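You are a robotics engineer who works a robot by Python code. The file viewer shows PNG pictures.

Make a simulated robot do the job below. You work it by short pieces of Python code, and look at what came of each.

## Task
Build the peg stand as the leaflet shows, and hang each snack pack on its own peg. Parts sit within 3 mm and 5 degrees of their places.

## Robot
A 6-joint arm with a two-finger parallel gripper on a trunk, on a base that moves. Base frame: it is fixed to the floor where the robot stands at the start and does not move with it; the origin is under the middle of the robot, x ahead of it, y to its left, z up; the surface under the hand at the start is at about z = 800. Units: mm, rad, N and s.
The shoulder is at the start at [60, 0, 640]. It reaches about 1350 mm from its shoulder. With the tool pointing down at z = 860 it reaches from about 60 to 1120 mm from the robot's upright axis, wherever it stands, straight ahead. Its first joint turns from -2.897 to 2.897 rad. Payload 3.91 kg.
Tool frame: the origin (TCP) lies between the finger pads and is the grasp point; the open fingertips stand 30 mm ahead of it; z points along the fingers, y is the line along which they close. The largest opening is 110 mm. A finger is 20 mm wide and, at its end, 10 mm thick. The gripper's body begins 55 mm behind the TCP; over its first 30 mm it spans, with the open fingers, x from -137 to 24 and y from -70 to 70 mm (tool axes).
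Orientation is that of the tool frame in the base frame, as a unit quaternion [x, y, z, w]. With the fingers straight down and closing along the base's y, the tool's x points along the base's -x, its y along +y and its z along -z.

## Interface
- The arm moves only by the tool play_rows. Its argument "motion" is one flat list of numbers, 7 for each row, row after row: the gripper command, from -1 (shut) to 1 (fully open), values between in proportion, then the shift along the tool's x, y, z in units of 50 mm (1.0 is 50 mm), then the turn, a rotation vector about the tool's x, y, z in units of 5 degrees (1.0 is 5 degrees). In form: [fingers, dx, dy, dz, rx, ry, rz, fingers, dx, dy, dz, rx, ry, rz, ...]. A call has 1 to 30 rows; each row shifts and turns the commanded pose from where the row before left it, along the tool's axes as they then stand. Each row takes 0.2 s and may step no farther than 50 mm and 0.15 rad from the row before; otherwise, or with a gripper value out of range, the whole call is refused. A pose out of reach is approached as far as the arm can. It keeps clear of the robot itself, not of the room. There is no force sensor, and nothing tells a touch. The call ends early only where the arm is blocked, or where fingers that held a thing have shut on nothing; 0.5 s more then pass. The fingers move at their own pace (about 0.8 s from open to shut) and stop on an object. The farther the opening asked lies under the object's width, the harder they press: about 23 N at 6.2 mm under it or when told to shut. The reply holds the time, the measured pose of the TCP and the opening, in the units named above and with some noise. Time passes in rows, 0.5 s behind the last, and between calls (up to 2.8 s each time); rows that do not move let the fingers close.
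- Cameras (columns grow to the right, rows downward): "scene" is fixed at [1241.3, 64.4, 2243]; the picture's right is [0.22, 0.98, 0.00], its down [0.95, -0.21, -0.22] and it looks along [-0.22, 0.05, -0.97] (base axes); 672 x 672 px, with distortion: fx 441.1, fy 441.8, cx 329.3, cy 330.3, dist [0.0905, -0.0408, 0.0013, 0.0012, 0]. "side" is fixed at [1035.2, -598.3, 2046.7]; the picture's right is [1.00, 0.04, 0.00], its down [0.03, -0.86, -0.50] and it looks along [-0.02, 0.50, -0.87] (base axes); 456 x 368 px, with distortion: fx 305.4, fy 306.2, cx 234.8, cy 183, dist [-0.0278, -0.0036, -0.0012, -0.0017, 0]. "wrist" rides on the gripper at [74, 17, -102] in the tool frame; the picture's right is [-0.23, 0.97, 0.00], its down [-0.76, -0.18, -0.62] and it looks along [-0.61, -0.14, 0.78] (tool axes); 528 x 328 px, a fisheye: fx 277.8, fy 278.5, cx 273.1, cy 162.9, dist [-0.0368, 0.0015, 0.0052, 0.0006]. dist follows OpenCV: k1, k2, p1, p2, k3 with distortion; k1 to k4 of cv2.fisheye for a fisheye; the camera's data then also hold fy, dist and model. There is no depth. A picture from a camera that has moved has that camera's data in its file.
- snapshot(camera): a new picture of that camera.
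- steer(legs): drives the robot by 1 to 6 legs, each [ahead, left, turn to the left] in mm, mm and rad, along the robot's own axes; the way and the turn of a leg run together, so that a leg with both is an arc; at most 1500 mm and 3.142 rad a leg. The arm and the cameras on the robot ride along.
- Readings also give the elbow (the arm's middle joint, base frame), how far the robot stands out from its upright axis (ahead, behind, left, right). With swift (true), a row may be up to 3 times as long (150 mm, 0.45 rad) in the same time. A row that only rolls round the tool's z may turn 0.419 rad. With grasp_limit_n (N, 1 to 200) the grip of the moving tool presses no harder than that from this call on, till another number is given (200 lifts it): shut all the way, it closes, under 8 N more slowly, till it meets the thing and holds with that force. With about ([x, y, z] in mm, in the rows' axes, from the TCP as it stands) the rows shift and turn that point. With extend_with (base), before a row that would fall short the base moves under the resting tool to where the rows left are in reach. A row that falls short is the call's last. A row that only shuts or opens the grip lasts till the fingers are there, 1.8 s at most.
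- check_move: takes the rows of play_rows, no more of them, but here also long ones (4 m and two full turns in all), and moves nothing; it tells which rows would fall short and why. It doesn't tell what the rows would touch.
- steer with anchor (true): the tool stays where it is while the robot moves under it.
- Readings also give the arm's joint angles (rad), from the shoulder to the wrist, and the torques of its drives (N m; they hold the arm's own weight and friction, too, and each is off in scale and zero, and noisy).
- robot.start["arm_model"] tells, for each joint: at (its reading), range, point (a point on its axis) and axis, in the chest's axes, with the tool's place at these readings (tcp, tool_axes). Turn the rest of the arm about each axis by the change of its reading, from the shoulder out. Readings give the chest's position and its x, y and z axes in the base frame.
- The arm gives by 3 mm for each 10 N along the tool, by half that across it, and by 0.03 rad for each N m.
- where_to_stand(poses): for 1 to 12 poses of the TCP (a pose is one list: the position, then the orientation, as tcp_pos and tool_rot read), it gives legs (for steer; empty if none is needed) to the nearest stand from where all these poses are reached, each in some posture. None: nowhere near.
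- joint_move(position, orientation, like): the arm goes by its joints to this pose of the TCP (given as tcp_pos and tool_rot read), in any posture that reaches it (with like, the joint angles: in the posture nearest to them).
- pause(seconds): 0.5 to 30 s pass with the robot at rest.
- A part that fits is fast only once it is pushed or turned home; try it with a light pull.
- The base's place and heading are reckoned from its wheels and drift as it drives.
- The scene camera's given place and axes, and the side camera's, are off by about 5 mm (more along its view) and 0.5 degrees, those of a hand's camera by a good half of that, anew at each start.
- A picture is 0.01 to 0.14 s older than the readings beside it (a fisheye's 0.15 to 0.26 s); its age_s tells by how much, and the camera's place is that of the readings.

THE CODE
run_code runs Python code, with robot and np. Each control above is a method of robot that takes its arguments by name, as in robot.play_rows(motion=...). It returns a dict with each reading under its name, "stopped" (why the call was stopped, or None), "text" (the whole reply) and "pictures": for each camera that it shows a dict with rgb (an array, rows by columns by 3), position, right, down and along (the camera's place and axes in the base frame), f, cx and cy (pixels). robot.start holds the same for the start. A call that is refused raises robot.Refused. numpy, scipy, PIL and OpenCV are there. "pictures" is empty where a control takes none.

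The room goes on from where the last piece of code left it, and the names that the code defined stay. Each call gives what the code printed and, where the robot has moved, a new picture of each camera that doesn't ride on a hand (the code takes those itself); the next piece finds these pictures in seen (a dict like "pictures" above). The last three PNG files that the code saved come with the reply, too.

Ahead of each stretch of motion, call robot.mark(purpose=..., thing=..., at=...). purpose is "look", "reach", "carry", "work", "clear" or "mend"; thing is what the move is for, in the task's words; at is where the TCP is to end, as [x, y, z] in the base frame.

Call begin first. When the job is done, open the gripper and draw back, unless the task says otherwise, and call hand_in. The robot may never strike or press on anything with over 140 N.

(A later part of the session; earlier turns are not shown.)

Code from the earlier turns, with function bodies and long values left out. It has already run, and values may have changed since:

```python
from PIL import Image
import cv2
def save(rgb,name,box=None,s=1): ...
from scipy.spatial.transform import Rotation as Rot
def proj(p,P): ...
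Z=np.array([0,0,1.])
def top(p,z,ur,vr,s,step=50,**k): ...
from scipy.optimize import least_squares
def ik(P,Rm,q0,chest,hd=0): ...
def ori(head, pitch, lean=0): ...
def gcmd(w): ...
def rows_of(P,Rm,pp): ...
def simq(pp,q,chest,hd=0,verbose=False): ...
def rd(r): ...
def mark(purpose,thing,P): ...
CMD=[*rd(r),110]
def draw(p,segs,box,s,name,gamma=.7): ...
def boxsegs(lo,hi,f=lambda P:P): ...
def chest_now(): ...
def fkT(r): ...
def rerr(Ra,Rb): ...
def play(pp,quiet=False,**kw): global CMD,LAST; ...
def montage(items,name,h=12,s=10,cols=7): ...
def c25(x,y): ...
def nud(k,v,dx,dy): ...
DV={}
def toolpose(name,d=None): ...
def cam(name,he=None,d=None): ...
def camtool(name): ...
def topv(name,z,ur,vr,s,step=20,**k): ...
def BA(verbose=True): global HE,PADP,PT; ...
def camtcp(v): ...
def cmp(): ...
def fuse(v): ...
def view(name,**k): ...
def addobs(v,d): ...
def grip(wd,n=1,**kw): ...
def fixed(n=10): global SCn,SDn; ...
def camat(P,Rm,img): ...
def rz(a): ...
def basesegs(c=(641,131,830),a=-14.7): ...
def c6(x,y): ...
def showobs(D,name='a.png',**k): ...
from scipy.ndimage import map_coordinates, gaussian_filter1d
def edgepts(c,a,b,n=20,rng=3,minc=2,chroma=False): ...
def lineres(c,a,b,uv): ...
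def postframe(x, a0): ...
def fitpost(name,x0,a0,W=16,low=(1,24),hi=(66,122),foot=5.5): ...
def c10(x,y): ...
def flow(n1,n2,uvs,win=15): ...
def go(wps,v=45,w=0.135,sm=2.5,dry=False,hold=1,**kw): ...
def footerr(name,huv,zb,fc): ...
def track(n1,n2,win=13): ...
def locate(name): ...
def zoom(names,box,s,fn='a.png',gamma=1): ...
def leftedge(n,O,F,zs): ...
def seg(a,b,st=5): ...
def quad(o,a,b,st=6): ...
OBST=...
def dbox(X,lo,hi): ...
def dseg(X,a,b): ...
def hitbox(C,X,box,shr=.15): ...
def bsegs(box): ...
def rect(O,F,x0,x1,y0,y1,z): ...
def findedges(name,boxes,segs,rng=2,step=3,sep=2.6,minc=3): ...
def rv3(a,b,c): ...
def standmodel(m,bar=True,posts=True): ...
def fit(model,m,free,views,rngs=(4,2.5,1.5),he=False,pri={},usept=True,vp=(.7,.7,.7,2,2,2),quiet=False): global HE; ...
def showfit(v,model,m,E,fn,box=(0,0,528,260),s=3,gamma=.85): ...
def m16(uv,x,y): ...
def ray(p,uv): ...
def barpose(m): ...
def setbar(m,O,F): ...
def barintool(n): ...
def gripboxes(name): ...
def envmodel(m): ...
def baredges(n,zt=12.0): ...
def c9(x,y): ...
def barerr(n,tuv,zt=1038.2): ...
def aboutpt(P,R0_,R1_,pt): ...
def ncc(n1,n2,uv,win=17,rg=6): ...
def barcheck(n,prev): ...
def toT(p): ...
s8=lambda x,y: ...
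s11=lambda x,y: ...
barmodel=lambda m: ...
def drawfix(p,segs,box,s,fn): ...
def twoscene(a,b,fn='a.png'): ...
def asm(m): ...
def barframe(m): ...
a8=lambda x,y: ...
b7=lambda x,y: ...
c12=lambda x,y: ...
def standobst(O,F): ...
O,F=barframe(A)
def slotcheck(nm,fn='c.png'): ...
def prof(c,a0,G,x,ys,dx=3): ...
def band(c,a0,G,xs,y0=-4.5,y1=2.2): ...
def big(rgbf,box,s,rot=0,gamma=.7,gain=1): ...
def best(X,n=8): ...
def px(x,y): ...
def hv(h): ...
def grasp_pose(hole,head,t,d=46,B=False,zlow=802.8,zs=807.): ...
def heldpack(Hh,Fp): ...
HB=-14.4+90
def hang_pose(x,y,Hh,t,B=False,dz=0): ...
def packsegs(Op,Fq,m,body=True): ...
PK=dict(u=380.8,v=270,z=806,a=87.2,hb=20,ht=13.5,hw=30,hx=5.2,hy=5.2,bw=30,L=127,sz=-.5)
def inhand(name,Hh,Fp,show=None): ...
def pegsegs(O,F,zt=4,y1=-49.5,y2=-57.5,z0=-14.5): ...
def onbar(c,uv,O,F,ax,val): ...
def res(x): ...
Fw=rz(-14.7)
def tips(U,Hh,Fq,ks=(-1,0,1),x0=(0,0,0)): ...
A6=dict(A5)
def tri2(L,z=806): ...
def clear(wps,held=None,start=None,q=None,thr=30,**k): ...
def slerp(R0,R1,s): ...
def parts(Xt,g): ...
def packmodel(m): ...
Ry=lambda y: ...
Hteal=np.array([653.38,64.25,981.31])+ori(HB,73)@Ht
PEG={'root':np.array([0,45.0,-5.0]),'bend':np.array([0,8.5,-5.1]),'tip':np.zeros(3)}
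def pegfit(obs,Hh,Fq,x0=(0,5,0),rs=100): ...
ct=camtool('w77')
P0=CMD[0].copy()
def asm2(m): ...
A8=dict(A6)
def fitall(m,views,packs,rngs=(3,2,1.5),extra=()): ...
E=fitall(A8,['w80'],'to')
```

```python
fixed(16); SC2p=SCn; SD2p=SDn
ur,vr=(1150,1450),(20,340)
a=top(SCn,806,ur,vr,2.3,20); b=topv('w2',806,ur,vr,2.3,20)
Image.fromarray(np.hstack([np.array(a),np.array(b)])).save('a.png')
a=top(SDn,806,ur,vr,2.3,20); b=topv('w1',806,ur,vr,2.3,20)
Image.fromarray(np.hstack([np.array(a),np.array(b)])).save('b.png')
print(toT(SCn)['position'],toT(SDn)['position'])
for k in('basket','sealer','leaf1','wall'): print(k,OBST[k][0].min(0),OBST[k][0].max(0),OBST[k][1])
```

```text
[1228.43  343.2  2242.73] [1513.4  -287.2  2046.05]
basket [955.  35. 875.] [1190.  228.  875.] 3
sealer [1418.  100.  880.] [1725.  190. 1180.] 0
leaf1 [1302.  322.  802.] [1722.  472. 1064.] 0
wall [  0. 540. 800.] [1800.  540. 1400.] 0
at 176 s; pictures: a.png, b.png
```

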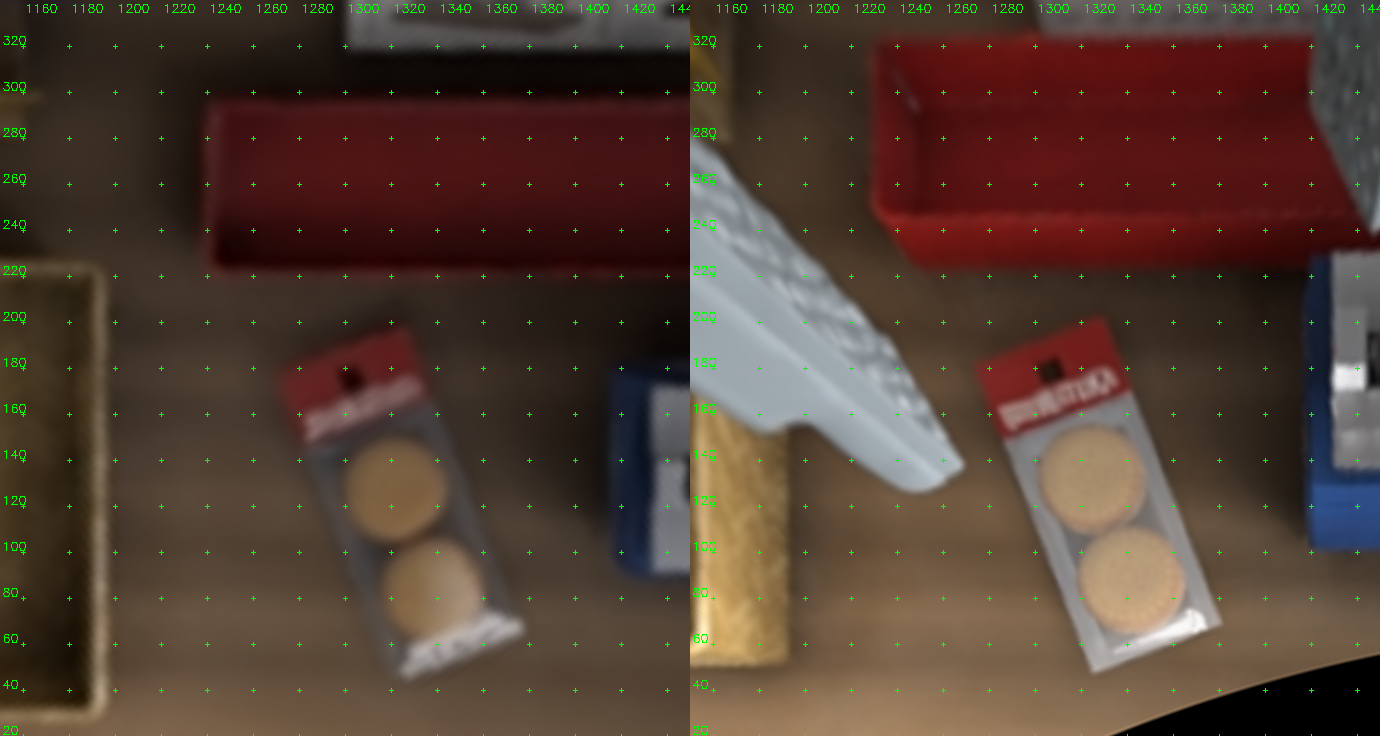

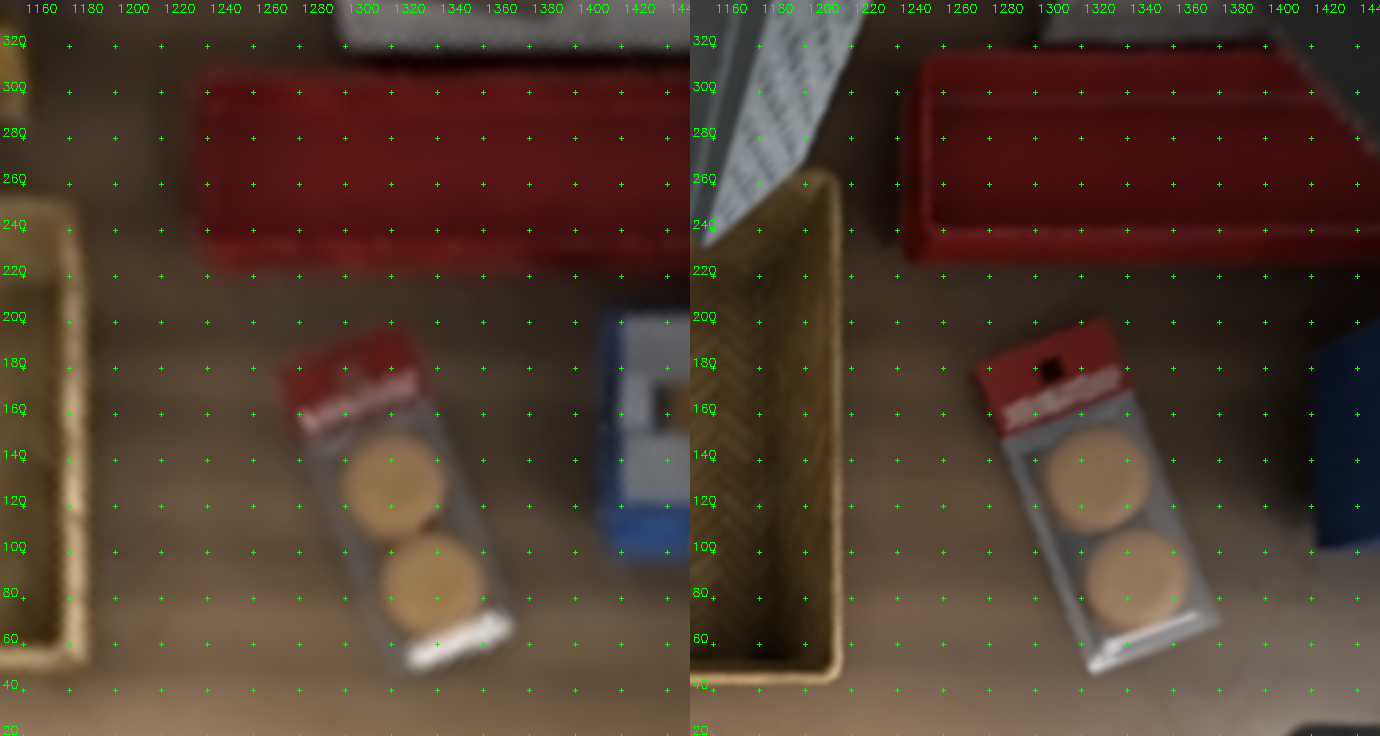

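```python
OBST['tray']=(quad(np.array([1240,222,832.]),np.array([250.,0,0]),np.array([0,76.,0])),0)
OBST['sealer2']=(quad(np.array([1415,90,880.]),np.array([100.,0,0]),np.array([0,95.,0])),0)
OBST['orange']=(quad(O+F@[40,-36,-4],F@[60,0,0],np.array([0,0,-142.])),1); OBST['teal']=(quad(O+F@[-31,-35,-4],F@[60,0,0],np.array([0,0,-142.])),1)
t=13; Pg,Rg,Hh,Fp=grasp_pose(np.array([1306,178.]),111,t,d=44,B=True,zlow=801.5,zs=806); print(Pg,Hh,proj(ct,Hh),proj(ct,Hh+13*Fp[:,0]))
R0=CMD[1].copy(); Rv=ori(-14,8); Pv=np.array([990,50,1030.])
w1=[(np.array([830,-50,1015.]),slerp(R0,Rv,.3),68),(Pv,Rv,72)]
q,s=clear(w1,thr=45)
cv_=camat(Pv,Rv,'w80'); print(proj(cv_,np.array([O+F@p for p in([135,0,0],[135,55,-207],[135,-55,-207],[-135,0,0],[90,0,52],[115,0,-100])])))
w2=[(np.array([1200,90,1000.]),ori(-55,12),72),(Pg-Rg[:,2]*75,Rg,72,30)]
q,s=clear(w2,start=s,q=q,thr=45)
q,s=clear([(Pg,Rg,72,15)],start=s,q=q,thr=45)
Rh=ori(HB-180,-(90-t)); Pe=Hteal+Fw@[-70,-3,-1]-Rh@Hh; Ph=Pe+Fw@[0,-34,8.3]
w3=[(Pg+[-5,-10,110],Rg,None,25),(np.array([1150,20,1030.]),slerp(Rg,Rh,.25),None),(np.array([900,-90,1010.]),slerp(Rg,Rh,.75),None),(np.array([700,-60,995.]),Rh,None),(Ph-Fw[:,1]*35+[10,0,0],Rh,None),(Ph,Rh,None,14)]
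q,s=clear(w3,heldpack(Hh,Fp),start=s,q=q,thr=45)
q,s=clear([(Pe,Rh,None,10)],start=s,q=q,thr=45)
```

```text
[1319.54  142.74  832.98] [-42.87   0.    17.79] [285.59 193.72] [289.7  211.39]
rows 17 err 0.0000 end [-0.67 -0.23  1.88 -0.14  1.51 -1.49] maxstep [0.09 0.04 0.04 0.09 0.05 0.02] margin [1.15 0.88 0.23 1.57 0.5  1.45]
   clear: {'fing/pegs': (33.5, 1), 'box/postB': (38.8, 13), 'box/bar': (25.9, 13), 'box/orange': (44.6, 12)}
[[329.38 341.85]
 [275.82 209.1 ]
 [351.71 196.64]
 [336.26 390.04]
 [334.56 398.92]
 [322.79 272.11]]
rows 14 err 0.0000 end [-0.24  0.24  1.6  -0.19  1.44 -0.93] maxstep [0.06 0.05 0.04 0.01 0.02 0.07] margin [2.19 1.24 0.69 2.67 0.49 1.51]
   clear: {}
rows 8 err 0.0000 end [-0.22  0.25  1.72 -0.2   1.3  -0.93] maxstep [0.   0.   0.02 0.   0.03 0.  ] margin [2.63 1.71 0.85 2.67 0.57 2.07]
   clear: {'fing/table': (1.0, 7), 'box/basket': (42.3, 5), 'box/tray': (16.8, 7), 'body/sealer': (43.3, 7), 'body/sealer2': (40.5, 7)}
rows 29 err 0.0000 end [-1.81 -0.21  2.23 -1.51  1.16  1.96] maxstep [0.31 0.1  0.09 0.44 0.14 0.56] margin [0.99 0.65 0.13 1.36 0.55 1.04]
   clear: {'fing/table': (5.4, 0), 'held/table': (2.7, 0), 'box/basket': (41.6, 1), 'box/tray': (21.4, 0), 'held/tray': (23.3, 1), 'body/sealer2': (42.3, 0), 'held/pegs': (6.2, 28), 'fing/pegs': (42.5, 27), 'fing/teal': (26.9, 28), 'held/teal': (25.6, 28)}
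rows 6 err 0.0000 end [-1.74 -0.18  2.22 -1.54  1.09  1.98] maxstep [0.02 0.01 0.   0.01 0.02 0.01] margin [1.05 1.25 0.34 1.32 0.85 1.02]
   clear: {'fing/pegs': (35.5, 3), 'fing/teal': (-1.0, 4), 'fing/postA': (17.6, 5), 'fing/bar': (38.3, 5)}
at 176 s; pictures: none, as the robot has not moved
```

```python
def postlean(p,sx,m=None,z0=25,z1=170,quiet=True):
    m=m or A8; Fb=rz(m['ba']); ft=np.array([m['bu'],m['bv'],831.])+Fb@[sx*115,0,0]; d=ft-p['position']; n=np.cross(Z,d); n/=np.linalg.norm(n); n*=np.sign(n@Fb[:,1])
    zs=np.arange(z0,z1,2.); ss=np.arange(-24,24.01,.25); X=ft+zs[:,None,None]*Z+ss[None,:,None]*n
    uv=proj(p,X.reshape(-1,3)).reshape(len(zs),len(ss),2).astype(np.float32); im=cv2.remap(p['rgbf'].astype(np.float32),uv[...,0],uv[...,1],cv2.INTER_CUBIC)
    g=gaussian_filter1d(im[...,1],4,axis=1,order=1); out=[]
    for sg in(1,-1):
        e=ss[np.argmax(sg*g*(np.abs(ss+sg*10)<9),1)]; o=least_squares(lambda x:x[0]+x[1]*zs/207-e,[-sg*10,0],loss='soft_l1',f_scale=.3); out.append(o.x)
    out=np.array(out); print('post',sx,'dir',np.round(n@Fb,2)[:2],'edges at foot',out[:,0],'lean over 207',out[:,1])
    return np.clip(im[::-1],0,255).astype(np.uint8)
ims=[postlean(toT(SD2p),1,z1=150),postlean(toT(SC2p),1,z1=150),postlean(toT(SC2p),-1,z1=150)]
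Image.fromarray(cv2.resize(np.hstack(ims),None,fx=2,fy=8)).save('a.png'); big(SD2p['rgbf'],(130,95,200,185),10,0,.9).save('b.png'); big(SC2p['rgbf'],(305,180,400,295),8,0,.9).save('c.png')
```

```text
post 1 dir [0.23 0.97] edges at foot [-8.37 10.54] lean over 207 [-1.97 -3.56]
post 1 dir [-0.69  0.73] edges at foot [-11.86   1.23] lean over 207 [0.83 0.08]
post -1 dir [-0.5   0.86] edges at foot [-11.58   4.55] lean over 207 [ 6.65 -2.2 ]
at 176 s; pictures: a.png, b.png, c.png
```

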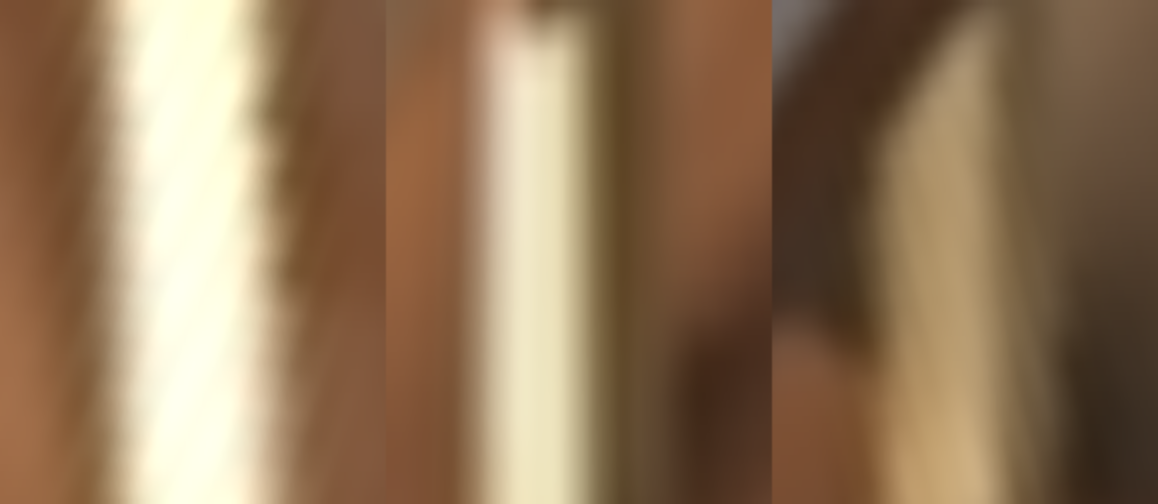

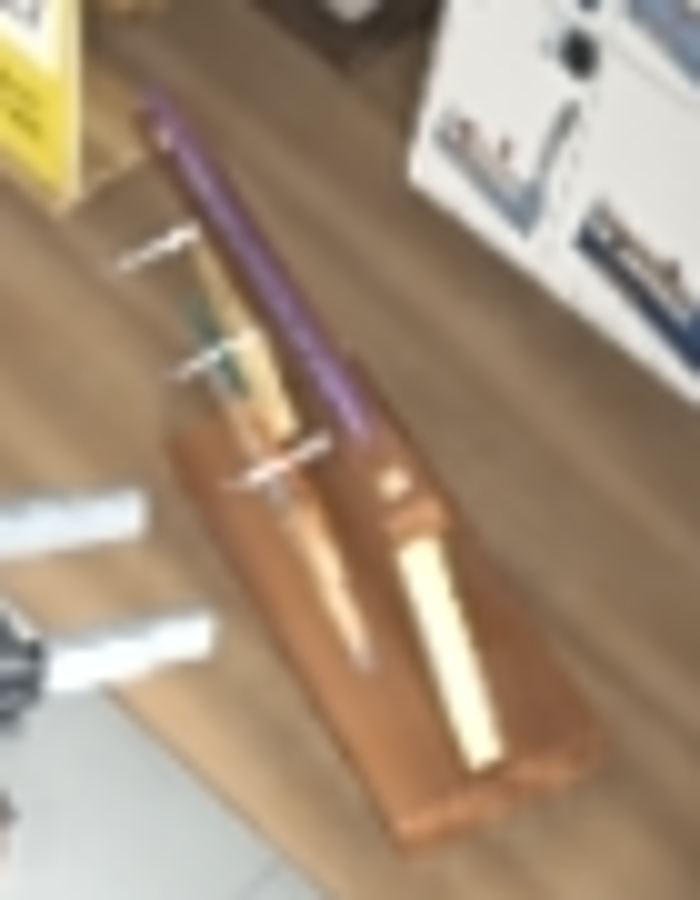

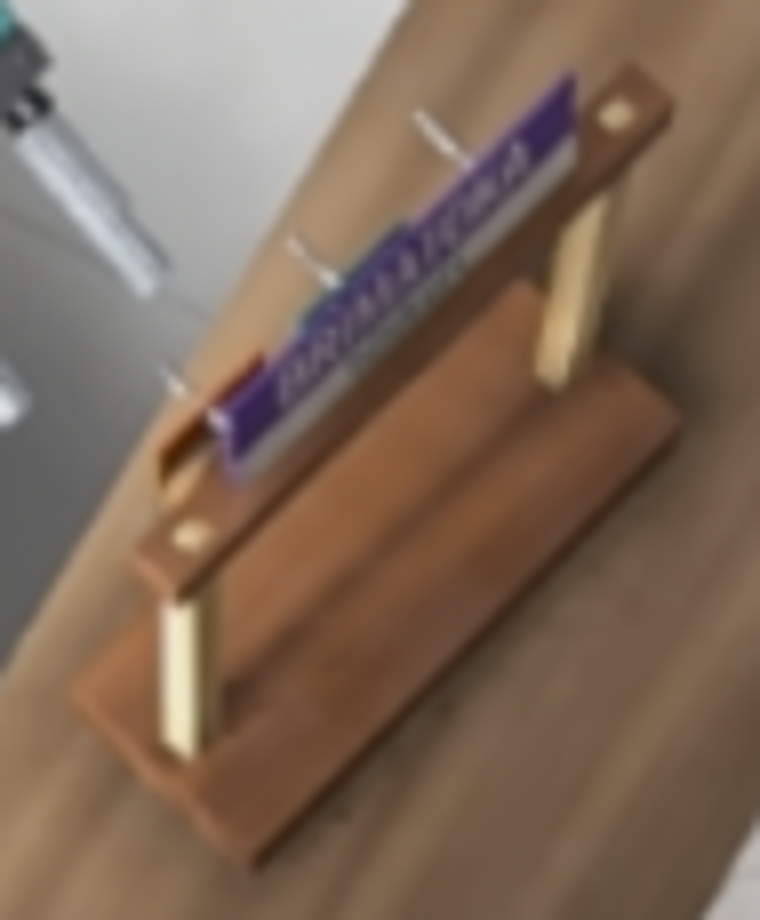

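```python
w1=[(np.array([830,-55,1015.]),slerp(R0,Rg,.25),68),(np.array([1030,0,1020.]),slerp(R0,Rg,.6),72),(np.array([1250,115,990.]),slerp(R0,Rg,.95),72),(Pg-Rg[:,2]*75,Rg,72,30)]
q,s=clear(w1,thr=50)
q,s=clear([(Pg,Rg,72,15)],start=s,q=q,thr=20)
w3=[(Pg+[-5,-10,110],Rg,None,25),(np.array([1150,30,1030.]),ori(-80,0),None),(np.array([930,-90,1030.]),ori(-95,-25),None),(np.array([760,-110,1010.]),ori(-103,-55),None),(Ph-Fw[:,1]*55+[25,0,0],Rh,None),(Ph,Rh,None,16)]
clear(w3,heldpack(Hh,Fp),start=s,q=q,thr=45)
w3=[(Pg+[-5,-10,110],Rg,None,25),(np.array([1150,30,1030.]),ori(-60,0),None),(np.array([930,-110,1030.]),ori(-70,-15,0),None),(np.array([760,-110,1010.]),ori(-95,-50),None),(Ph-Fw[:,1]*55+[25,0,0],Rh,None),(Ph,Rh,None,16)]
clear(w3,heldpack(Hh,Fp),start=s,q=q,thr=45)
```

```text
rows 25 err 0.0000 end [-0.24  0.24  1.6  -0.19  1.44 -0.93] maxstep [0.12 0.07 0.07 0.06 0.06 0.05] margin [1.15 0.9  0.23 1.57 0.53 1.51]
   clear: {'fing/pegs': (31.3, 2), 'fing/orange': (47.0, 3)}
rows 8 err 0.0000 end [-0.22  0.25  1.72 -0.2   1.3  -0.93] maxstep [0.   0.   0.02 0.   0.03 0.  ] margin [2.63 1.71 0.85 2.67 0.57 2.07]
   clear: {'fing/table': (1.0, 7), 'box/tray': (16.8, 7)}
rows 30 err 0.0000 end [-1.81 -0.21  2.23 -1.51  1.16  1.96] maxstep [0.31 0.09 0.07 0.3  0.09 0.43] margin [0.97 0.72 0.22 1.36 0.52 1.04]
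   clear: {'fing/table': (5.4, 0), 'held/table': (2.7, 0), 'box/basket': (41.6, 1), 'box/tray': (21.4, 0), 'held/tray': (23.3, 1), 'body/sealer2': (42.3, 0), 'held/pegs': (6.2, 29), 'fing/pegs': (41.9, 27), 'fing/teal': (26.9, 29), 'held/teal': (25.6, 29)}
rows 31 err 0.0000 end [-1.81 -0.21  2.23 -1.51  1.16  1.96] maxstep [0.24 0.1  0.06 0.28 0.12 0.41] margin [0.97 0.71 0.23 1.36 0.53 1.04]
   clear: {'fing/table': (5.9, 0), 'held/table': (3.2, 0), 'box/basket': (41.7, 1), 'box/tray': (21.9, 0), 'held/tray': (23.2, 1), 'body/sealer2': (42.5, 0), 'held/pegs': (6.2, 30), 'fing/pegs': (42.0, 28), 'fing/teal': (26.9, 30), 'held/teal': (25.6, 30)}
at 176 s; pictures: none, as the robot has not moved
```

```python
mark('reach','red snack pack',Pg)
r=go(w1,hold=2); view('w81')
PR=dict(PK); PR.update(u=1306,v=178,z=806,a=111,L=129.5); showfit('w81',packmodel,PR,None,'a.png',(180,0,380,220),4)
```

```text
t 182.1 cmd [1313.49  158.49  906.06] dP [-0.48  1.01  1.04] dR [-2.06 -0.78 -2.17] | fk [-1.81 -0.15  3.69] [ 0.23 -2.07 -0.22] w 71.2 stop None
   q [-0.239, 0.229, 0.0, 1.602, -0.19, 1.44, -0.932] tau [0.41, -43.19, -1.22, -21.79, 0.05, 0.59, 0.43] chest [498.3, -258.6, 639.2]
w81 cam-cmd [-1.99  1.24  1.32] [-1.63 -1.55 -1.02]
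at 182 s; pictures: scene, side, w81.png, a.png
```

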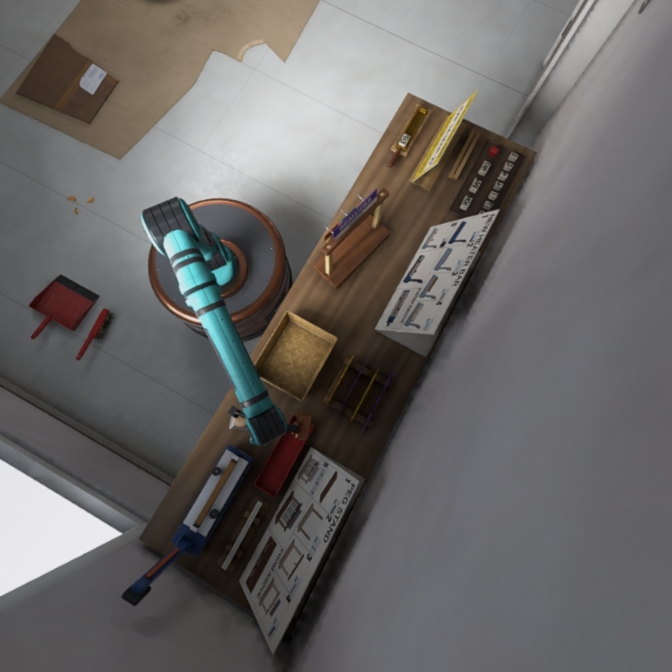

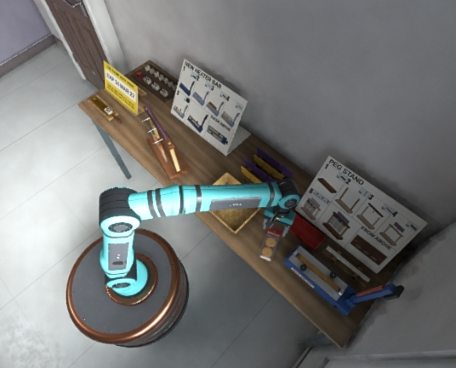

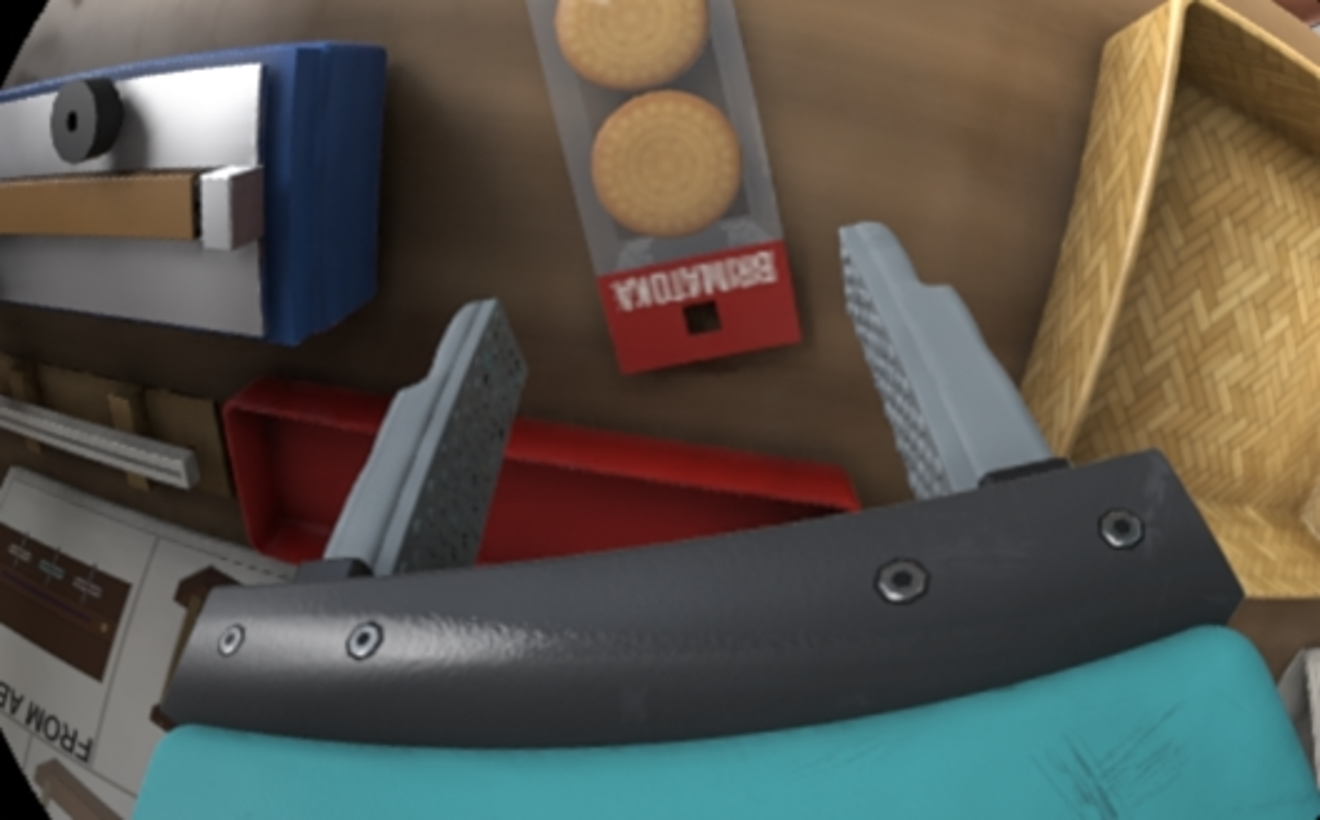

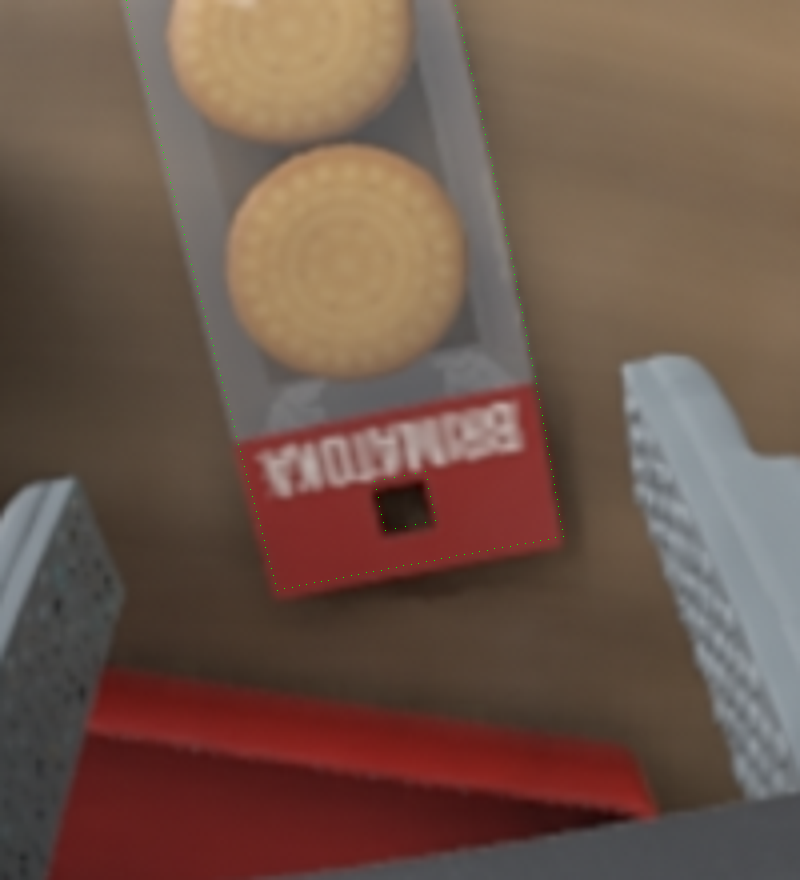

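```python
E=fit(packmodel,PR,['u','v','z','a'],['w81'],usept=False,vp=(.1,.1,.1,.3,.3,.3)); off=toolpose('w81')[0]-CMD[0]; print(off)
Pg,Rg,Hh,Fp=grasp_pose(np.array([PR['u'],PR['v']]),PR['a'],13,d=44,B=True,zlow=PR['z']-3.2,zs=PR['z']); Pg=Pg-off; print(Pg)
assert 831<Pg[2]<836
r=go([(Pg-Rg[:,2]*20,Rg,70,22),(Pg,Rg,70,10)],hold=2); view('w82')
E=fit(packmodel,PR,['u','v','z','a'],['w81','w82'],usept=False,vp=(.5,.5,.3,1.5,1.5,1.5))
P,Rm=toolpose('w82'); print([ (P+Rm@[x,y,30])[2] for x in(-10,10) for y in(-30,30)], (np.array([PR['u'],PR['v'],PR['z']])-P)@Rm)
```

```text
u=1306.05(0.13) v=179.49(0.17) z=807.54(0.32) a=110.98(0.07) | med res 0.09
   w81 142 [-0.   -0.   -0.   -0.01 -0.    0.  ] tcp [1312.25  159.61  907.24]
[-1.24  1.13  1.18]
[1320.7   143.38  834.64]
t 183.9 cmd [1320.7   143.38  834.64] dP [ 0.39 -0.23  0.26] dR [-1.59  1.15 -2.07] | fk [-1.92 -0.68  3.  ] [ 0.23 -1.05  0.32] w 71.2 stop None
   q [-0.218, 0.244, 0.0, 1.717, -0.197, 1.309, -0.927] tau [-0.56, -43.25, -1.59, -21.62, 0.09, 0.38, 0.32] chest [498.3, -258.6, 639.2]
w82 cam-cmd [-0.77  0.78  1.5 ] [-4.4   0.21 -2.05]
u=1306.10(0.37) v=179.21(0.52) z=806.74(0.95) a=110.97(0.07) | med res 0.10
   w81 142 [ 0.06 -0.3  -0.6  -0.45  0.01 -0.33] tcp [1312.31  159.31  906.64]
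   w82 178 [-0.06  0.3   0.6  -0.27 -0.14  0.32] tcp [1320.45  143.95  836.12]
[np.float64(804.5842192891048), np.float64(804.6847972430879), np.float64(809.1389473269127), np.float64(809.2395252808958)] [-43.75   0.79  19.94]
at 184 s; pictures: scene, side, w82.png
```

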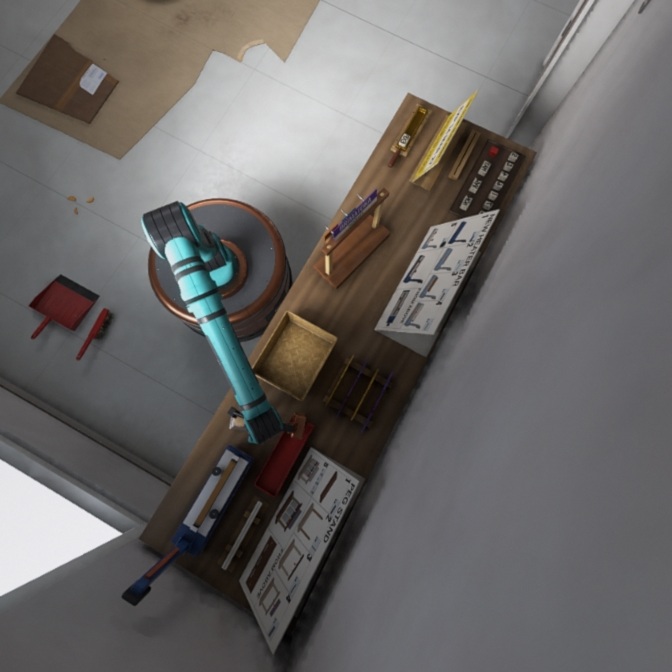

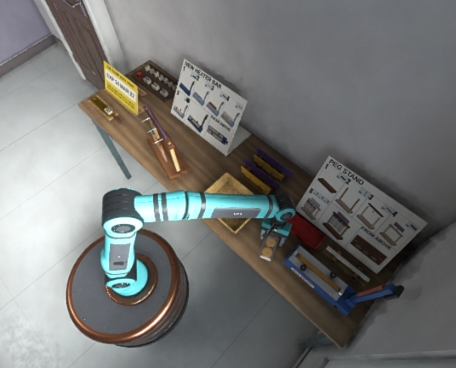

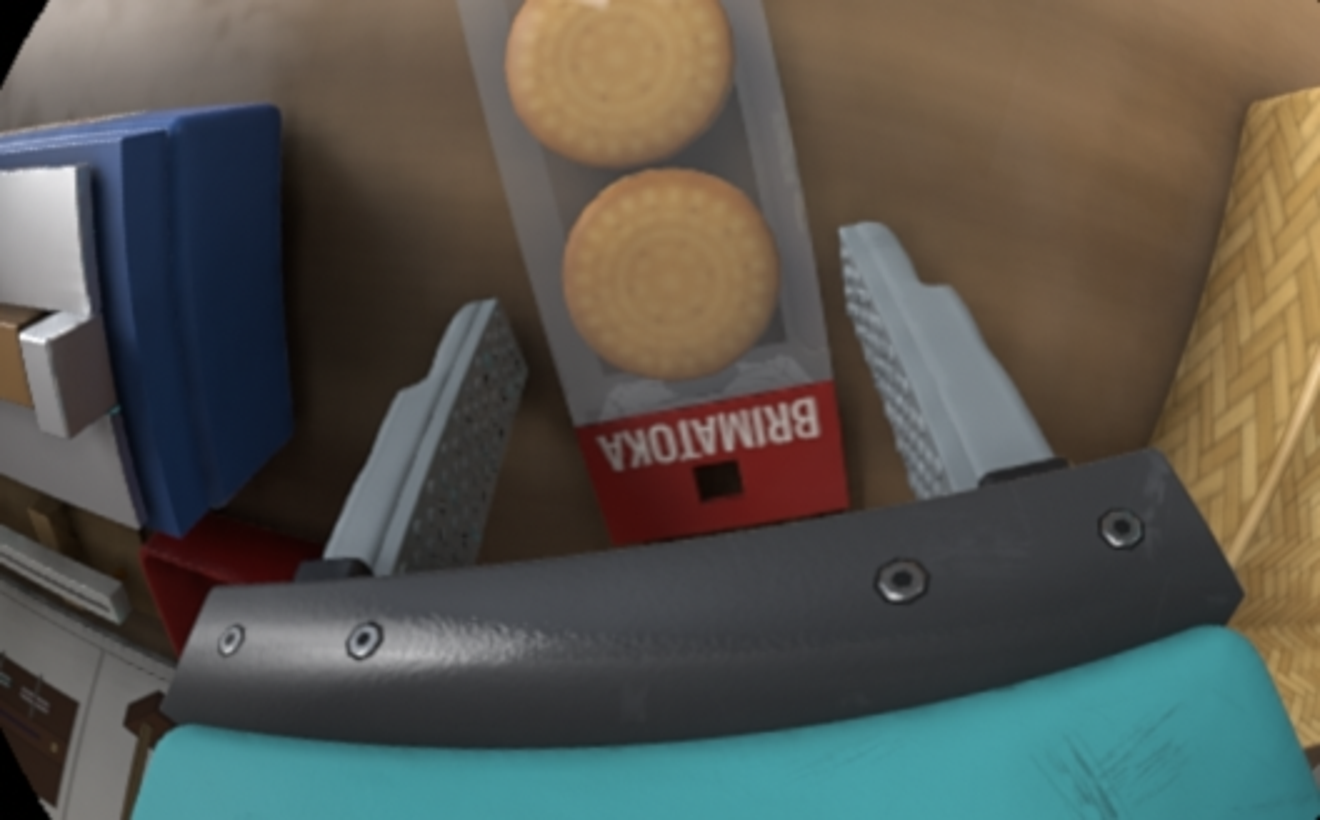

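```python
r=go([(CMD[0]+[0,0,-2.5]+.7*Rg[:,1]+2*hv(111),None,65)],sm=1,hold=1,grasp_limit_n=15)
r=grip(0,2,grasp_limit_n=15)
assert 58<r['gripper_width']<61
Rh=ori(HB-180-.2,-77); Pe=Hteal+Fw@[-70,-3,-1]-Rh@Hh; mark('carry','red snack pack',Pe)
r=go([(CMD[0]+[0,-2,25],None,None)],v=12,hold=2); view('w83'); Hr,Fr=inhand('w83',np.array([-41.2,0,18]),Fp,'a.png')
```

```text
t 184.7 cmd [1319.33  144.99  832.14] dP [-0.89  0.08 -0.14] dR [-4.16 -0.03  0.76] | fk [-1.55 -1.42  3.07] [-1.01 -0.58 -1.31] w 65.1 stop None
   q [-0.22, 0.246, 0.0, 1.719, -0.197, 1.307, -0.923] tau [0.46, -44.11, -1.53, -20.99, 0.05, 0.37, 0.31] chest [498.3, -258.6, 639.2]
t 185.7 cmd [1319.33  144.99  832.14] dP [-0.8   0.43  0.06] dR [-1.12  3.08 -2.25] | fk [-1.6  -0.65  4.07] [ 1.59  0.1  -0.03] w 59.1 stop None
   q [-0.22, 0.246, 0.0, 1.717, -0.195, 1.307, -0.925] tau [-0.29, -43.7, -2.37, -19.59, 0.02, 0.23, 0.3] chest [498.2, -258.6, 639.2]
t 187.2 cmd [1319.33  142.99  857.14] dP [-0.9  -0.47  0.56] dR [ 3.27  4.29 -0.55] | fk [-1.82 -1.99  2.9 ] [ 4.26  4.67 -1.8 ] w 59.1 stop None
   q [-0.216, 0.23, 0.0, 1.693, -0.188, 1.346, -0.937] tau [1.02, -43.47, -1.0, -21.94, -0.04, 0.62, 0.41] chest [498.3, -258.6, 639.2]
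w83 cam-cmd [-1.21  1.62  0.81] [ 1.33  3.9  -0.25]
w83 hole [-40.91   0.11  16.38] tilt 13.905933047752287 yaw 0.1015955489396098 roll -0.6901215231391296 res 0.22435804251443106
at 187 s; pictures: scene, side, w83.png, a.png
```

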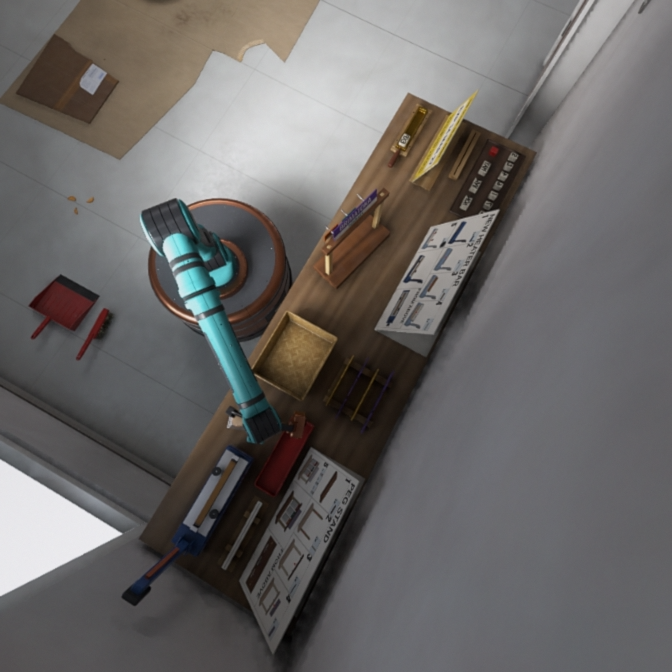

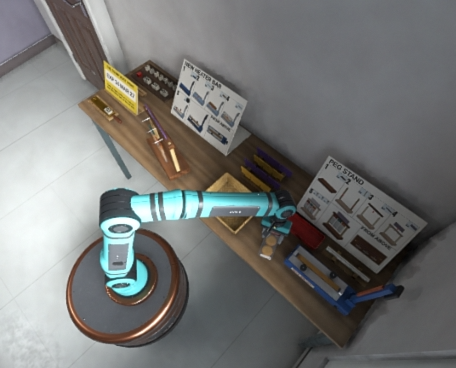

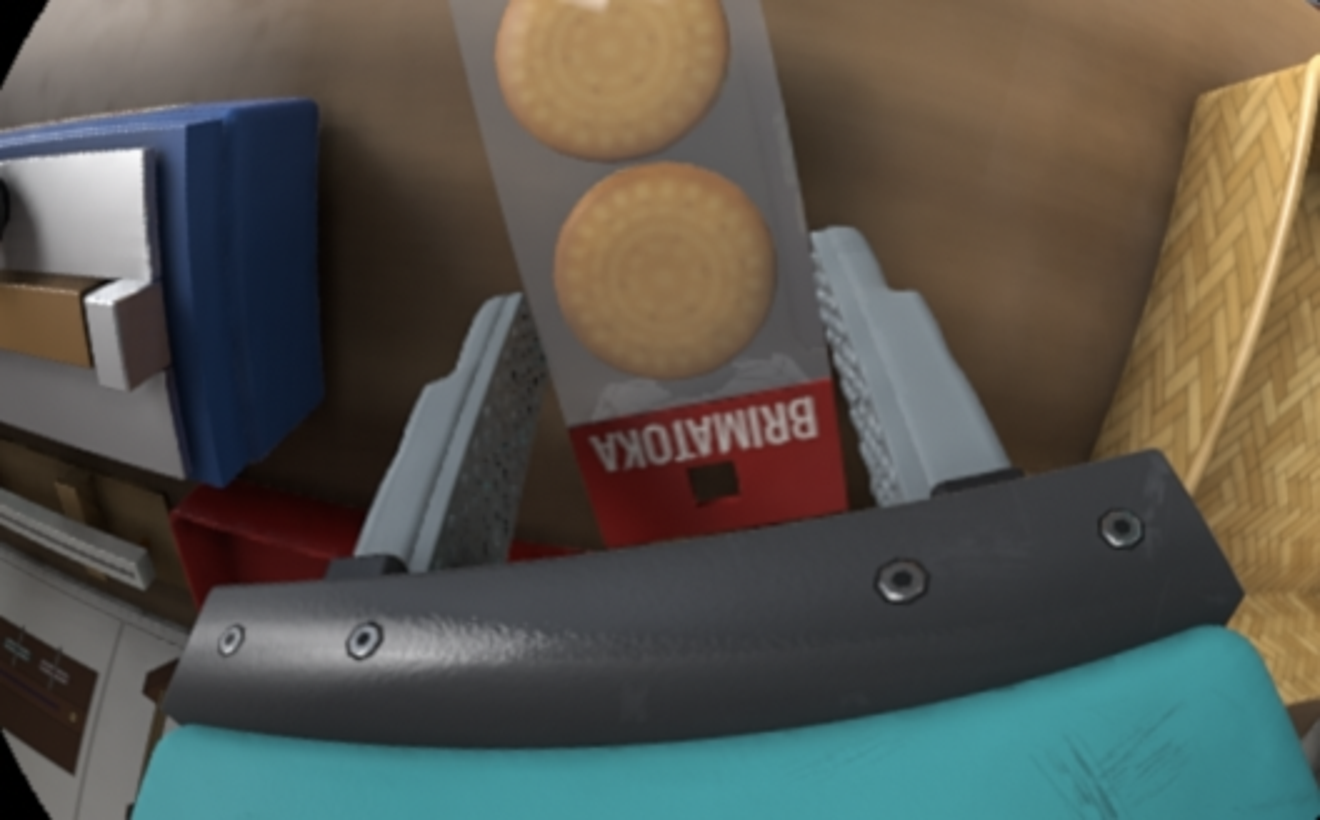

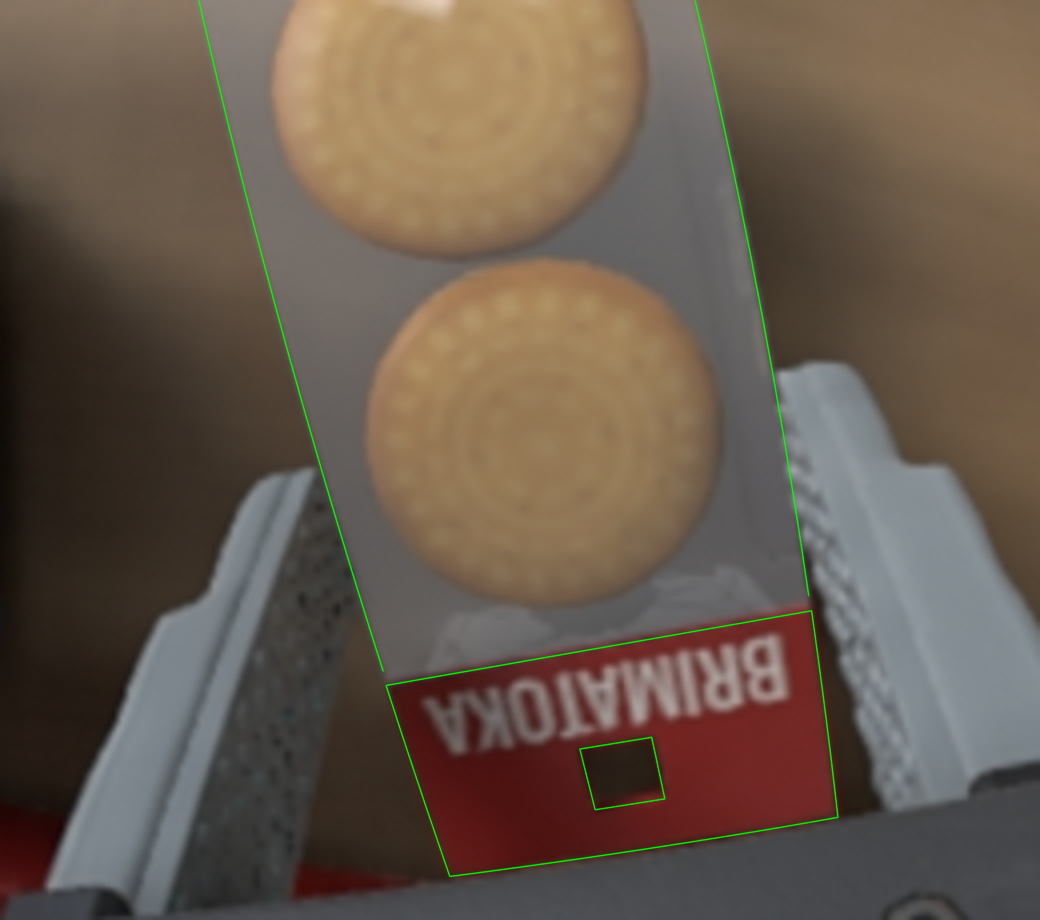

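```python
Hr=np.array([-41,.1,16.7]); Fr=grasp_pose(np.zeros(2),111,13.6,B=True)[3]
Rh=ori(HB-180-.3,-76.4); Ph=Hteal+Fw@[-70,-37,6.7]-Rh@Hr; print(Ph); P0=CMD[0].copy()
for mid in ([(np.array([1170,60,1020.]),ori(-72,0),None),(np.array([970,-30,1030.]),ori(-80,-18),None),(np.array([780,-45,1015.]),ori(-92,-45),None,32),(Ph-Fw[:,1]*50+[30,0,5],Rh,None,32)],
            [(np.array([1170,60,1020.]),ori(-72,5),None),(np.array([970,-50,1030.]),ori(-80,-10),None),(np.array([780,-50,1020.]),ori(-90,-33),None,36),(Ph-Fw[:,1]*50+[20,0,5],Rh,None,32)]):
    w3=[(P0+[-8,-8,85],Rg,None,25)]+mid+[(Ph,Rh,None,16)]
    clear(w3,heldpack(Hr,Fr),thr=50)
```

```text
[576.58  46.72 990.64]
rows 31 err 0.0000 end [-1.81 -0.21  2.22 -1.49  1.16  1.95] maxstep [0.16 0.08 0.06 0.22 0.09 0.29] margin [1.   0.82 0.27 1.37 0.53 1.05]
   clear: {'fing/table': (29.4, 0), 'held/table': (27.0, 0), 'box/basket': (45.0, 0), 'box/tray': (45.5, 0), 'held/tray': (22.9, 0), 'held/sealer2': (45.5, 2), 'held/pegs': (6.2, 30), 'fing/pegs': (38.7, 28), 'fing/teal': (25.9, 30), 'held/teal': (25.7, 30), 'held/bar': (50.0, 30)}
rows 30 err 0.0000 end [-1.81 -0.21  2.22 -1.49  1.16  1.95] maxstep [0.15 0.08 0.06 0.22 0.08 0.27] margin [0.99 0.87 0.3  1.37 0.5  1.05]
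   clear: {'fing/table': (29.9, 0), 'held/table': (27.5, 0), 'box/basket': (45.1, 0), 'box/tray': (46.0, 0), 'held/tray': (23.0, 0), 'held/sealer2': (45.8, 2), 'held/pegs': (6.2, 29), 'held/orange': (49.5, 20), 'fing/pegs': (40.2, 27), 'fing/teal': (25.9, 29), 'held/teal': (25.7, 29), 'held/bar': (50.0, 29)}
at 187 s; pictures: none, as the robot has not moved
```

```python
r=go(w3,hold=2); view('w84')
```

```text
t 193.6 cmd [576.58  46.72 990.64] dP [-1.29 -0.99 -0.74] dR [-4.75  2.94  5.03] | fk [-1.69 -3.32  1.76] [-2.37  2.54  3.17] w 59.1 stop None
   q [-1.813, -0.215, 0.0, 2.218, -1.485, 1.159, 1.946] tau [0.11, -13.39, -1.66, -21.47, -0.96, 0.99, 0.31] chest [496.0, -259.8, 639.1]
t 194.1 cmd [576.58  46.72 990.64] dP [-1.19 -1.56  0.46] dR [-4.75  2.94  5.03] | fk [-2.34 -2.84  1.22] [-4.1   0.42  3.12] w 59.1 stop None
   q [-1.813, -0.213, 0.0, 2.217, -1.484, 1.159, 1.944] tau [-0.4, -13.0, -2.22, -22.45, -0.97, 1.05, 0.34] chest [496.0, -259.8, 639.1]
w84 cam-cmd [-1.6  -0.45  0.55] [-7.98  3.81  3.97]
at 194 s; pictures: scene, side, w84.png
```

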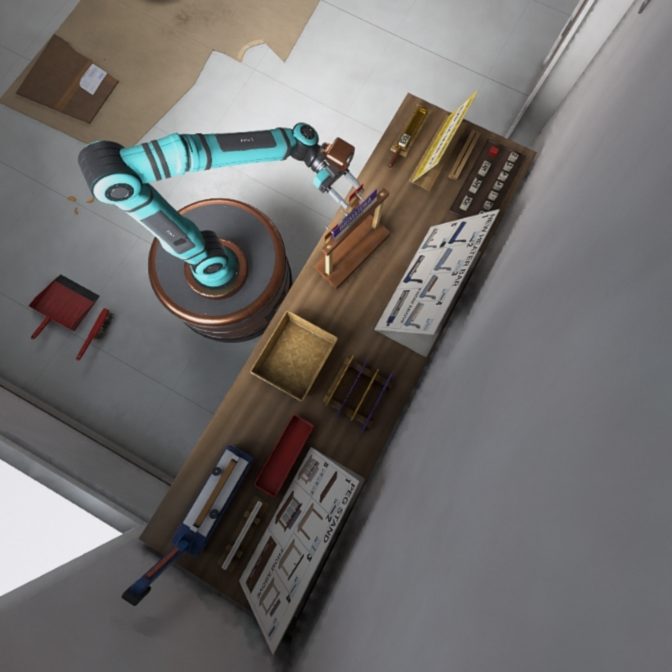

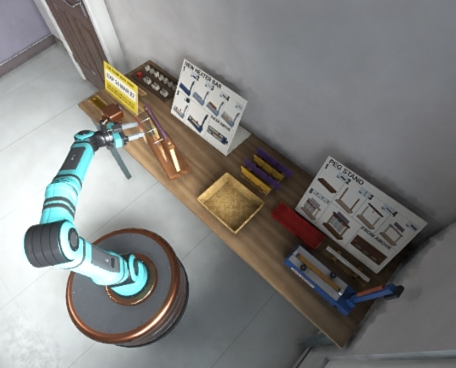

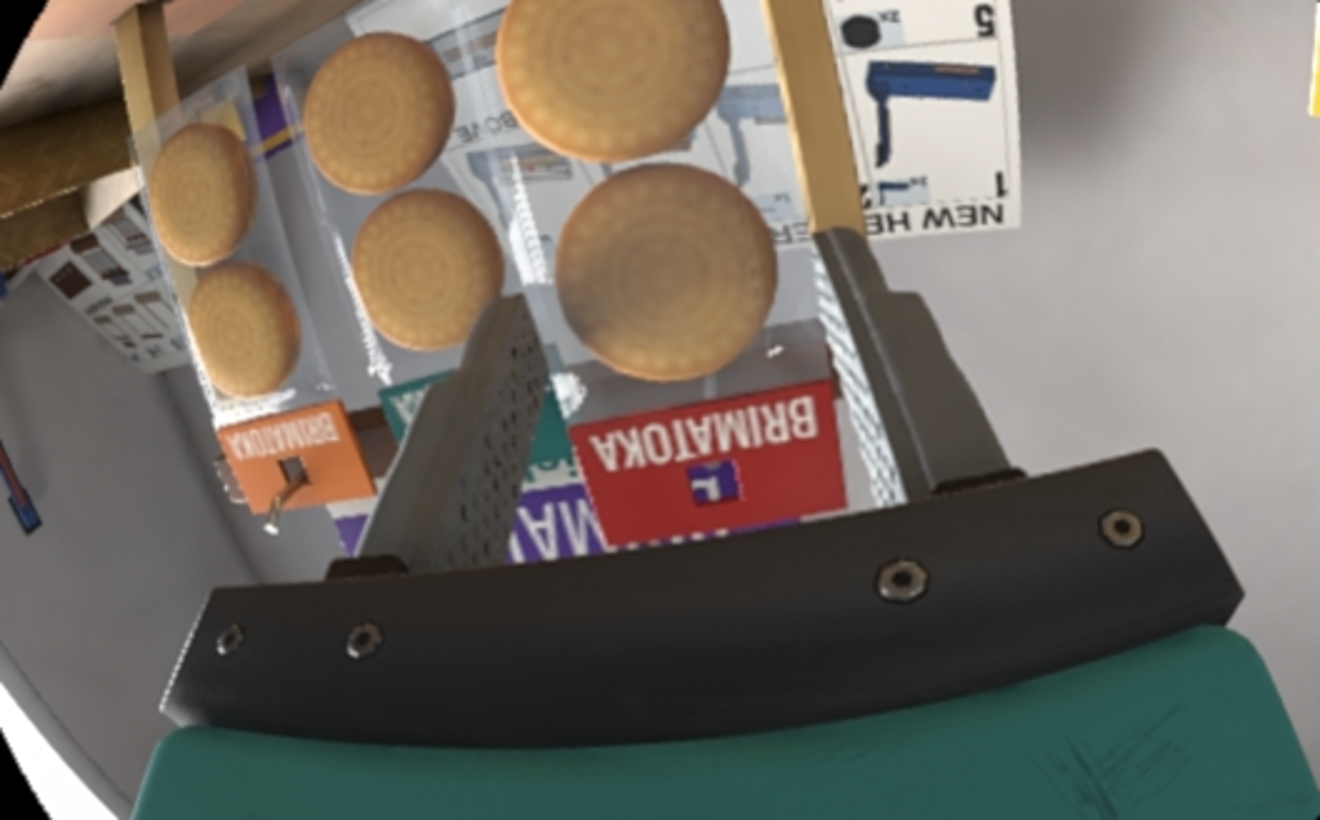

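```python
ct=camtool('w84'); PEG0=dict(PEG)
PEG={k:Rot.from_euler('x',2.3,degrees=True).apply(v) for k,v in PEG0.items()}
T=pegfit([(0,'root',(710,377)),(2,'tip',(271,528)),(2,'bend',(276,502))],Hr,Fr,rs=100)
segs=[(T(PEG['root']+[70*k,0,0]),T(PEG['bend']+[70*k,0,0]),(0,255,255)) for k in(0,1,2)]+[(T([70*k,0,0]),T(PEG['bend']+[70*k,0,0])) for k in(0,1,2)]
draw(ct,segs,(80,110,350,230),5,'a.png',.8); save(ct['rgb'],'b.png',(260,135,310,210),13)
fixed(12); big(SCn['rgbf'],(335,170,395,220),16,0,.9).save('c.png')
```

```text
tip rel. hole [ 0.84  8.97 -0.55] [-0.06 -0.17 -0.09] [-0.   0.1 -0.3  0.2  0.3 -0.3] sd [0.58 1.27 0.75]
at 194 s; pictures: a.png, b.png, c.png
```

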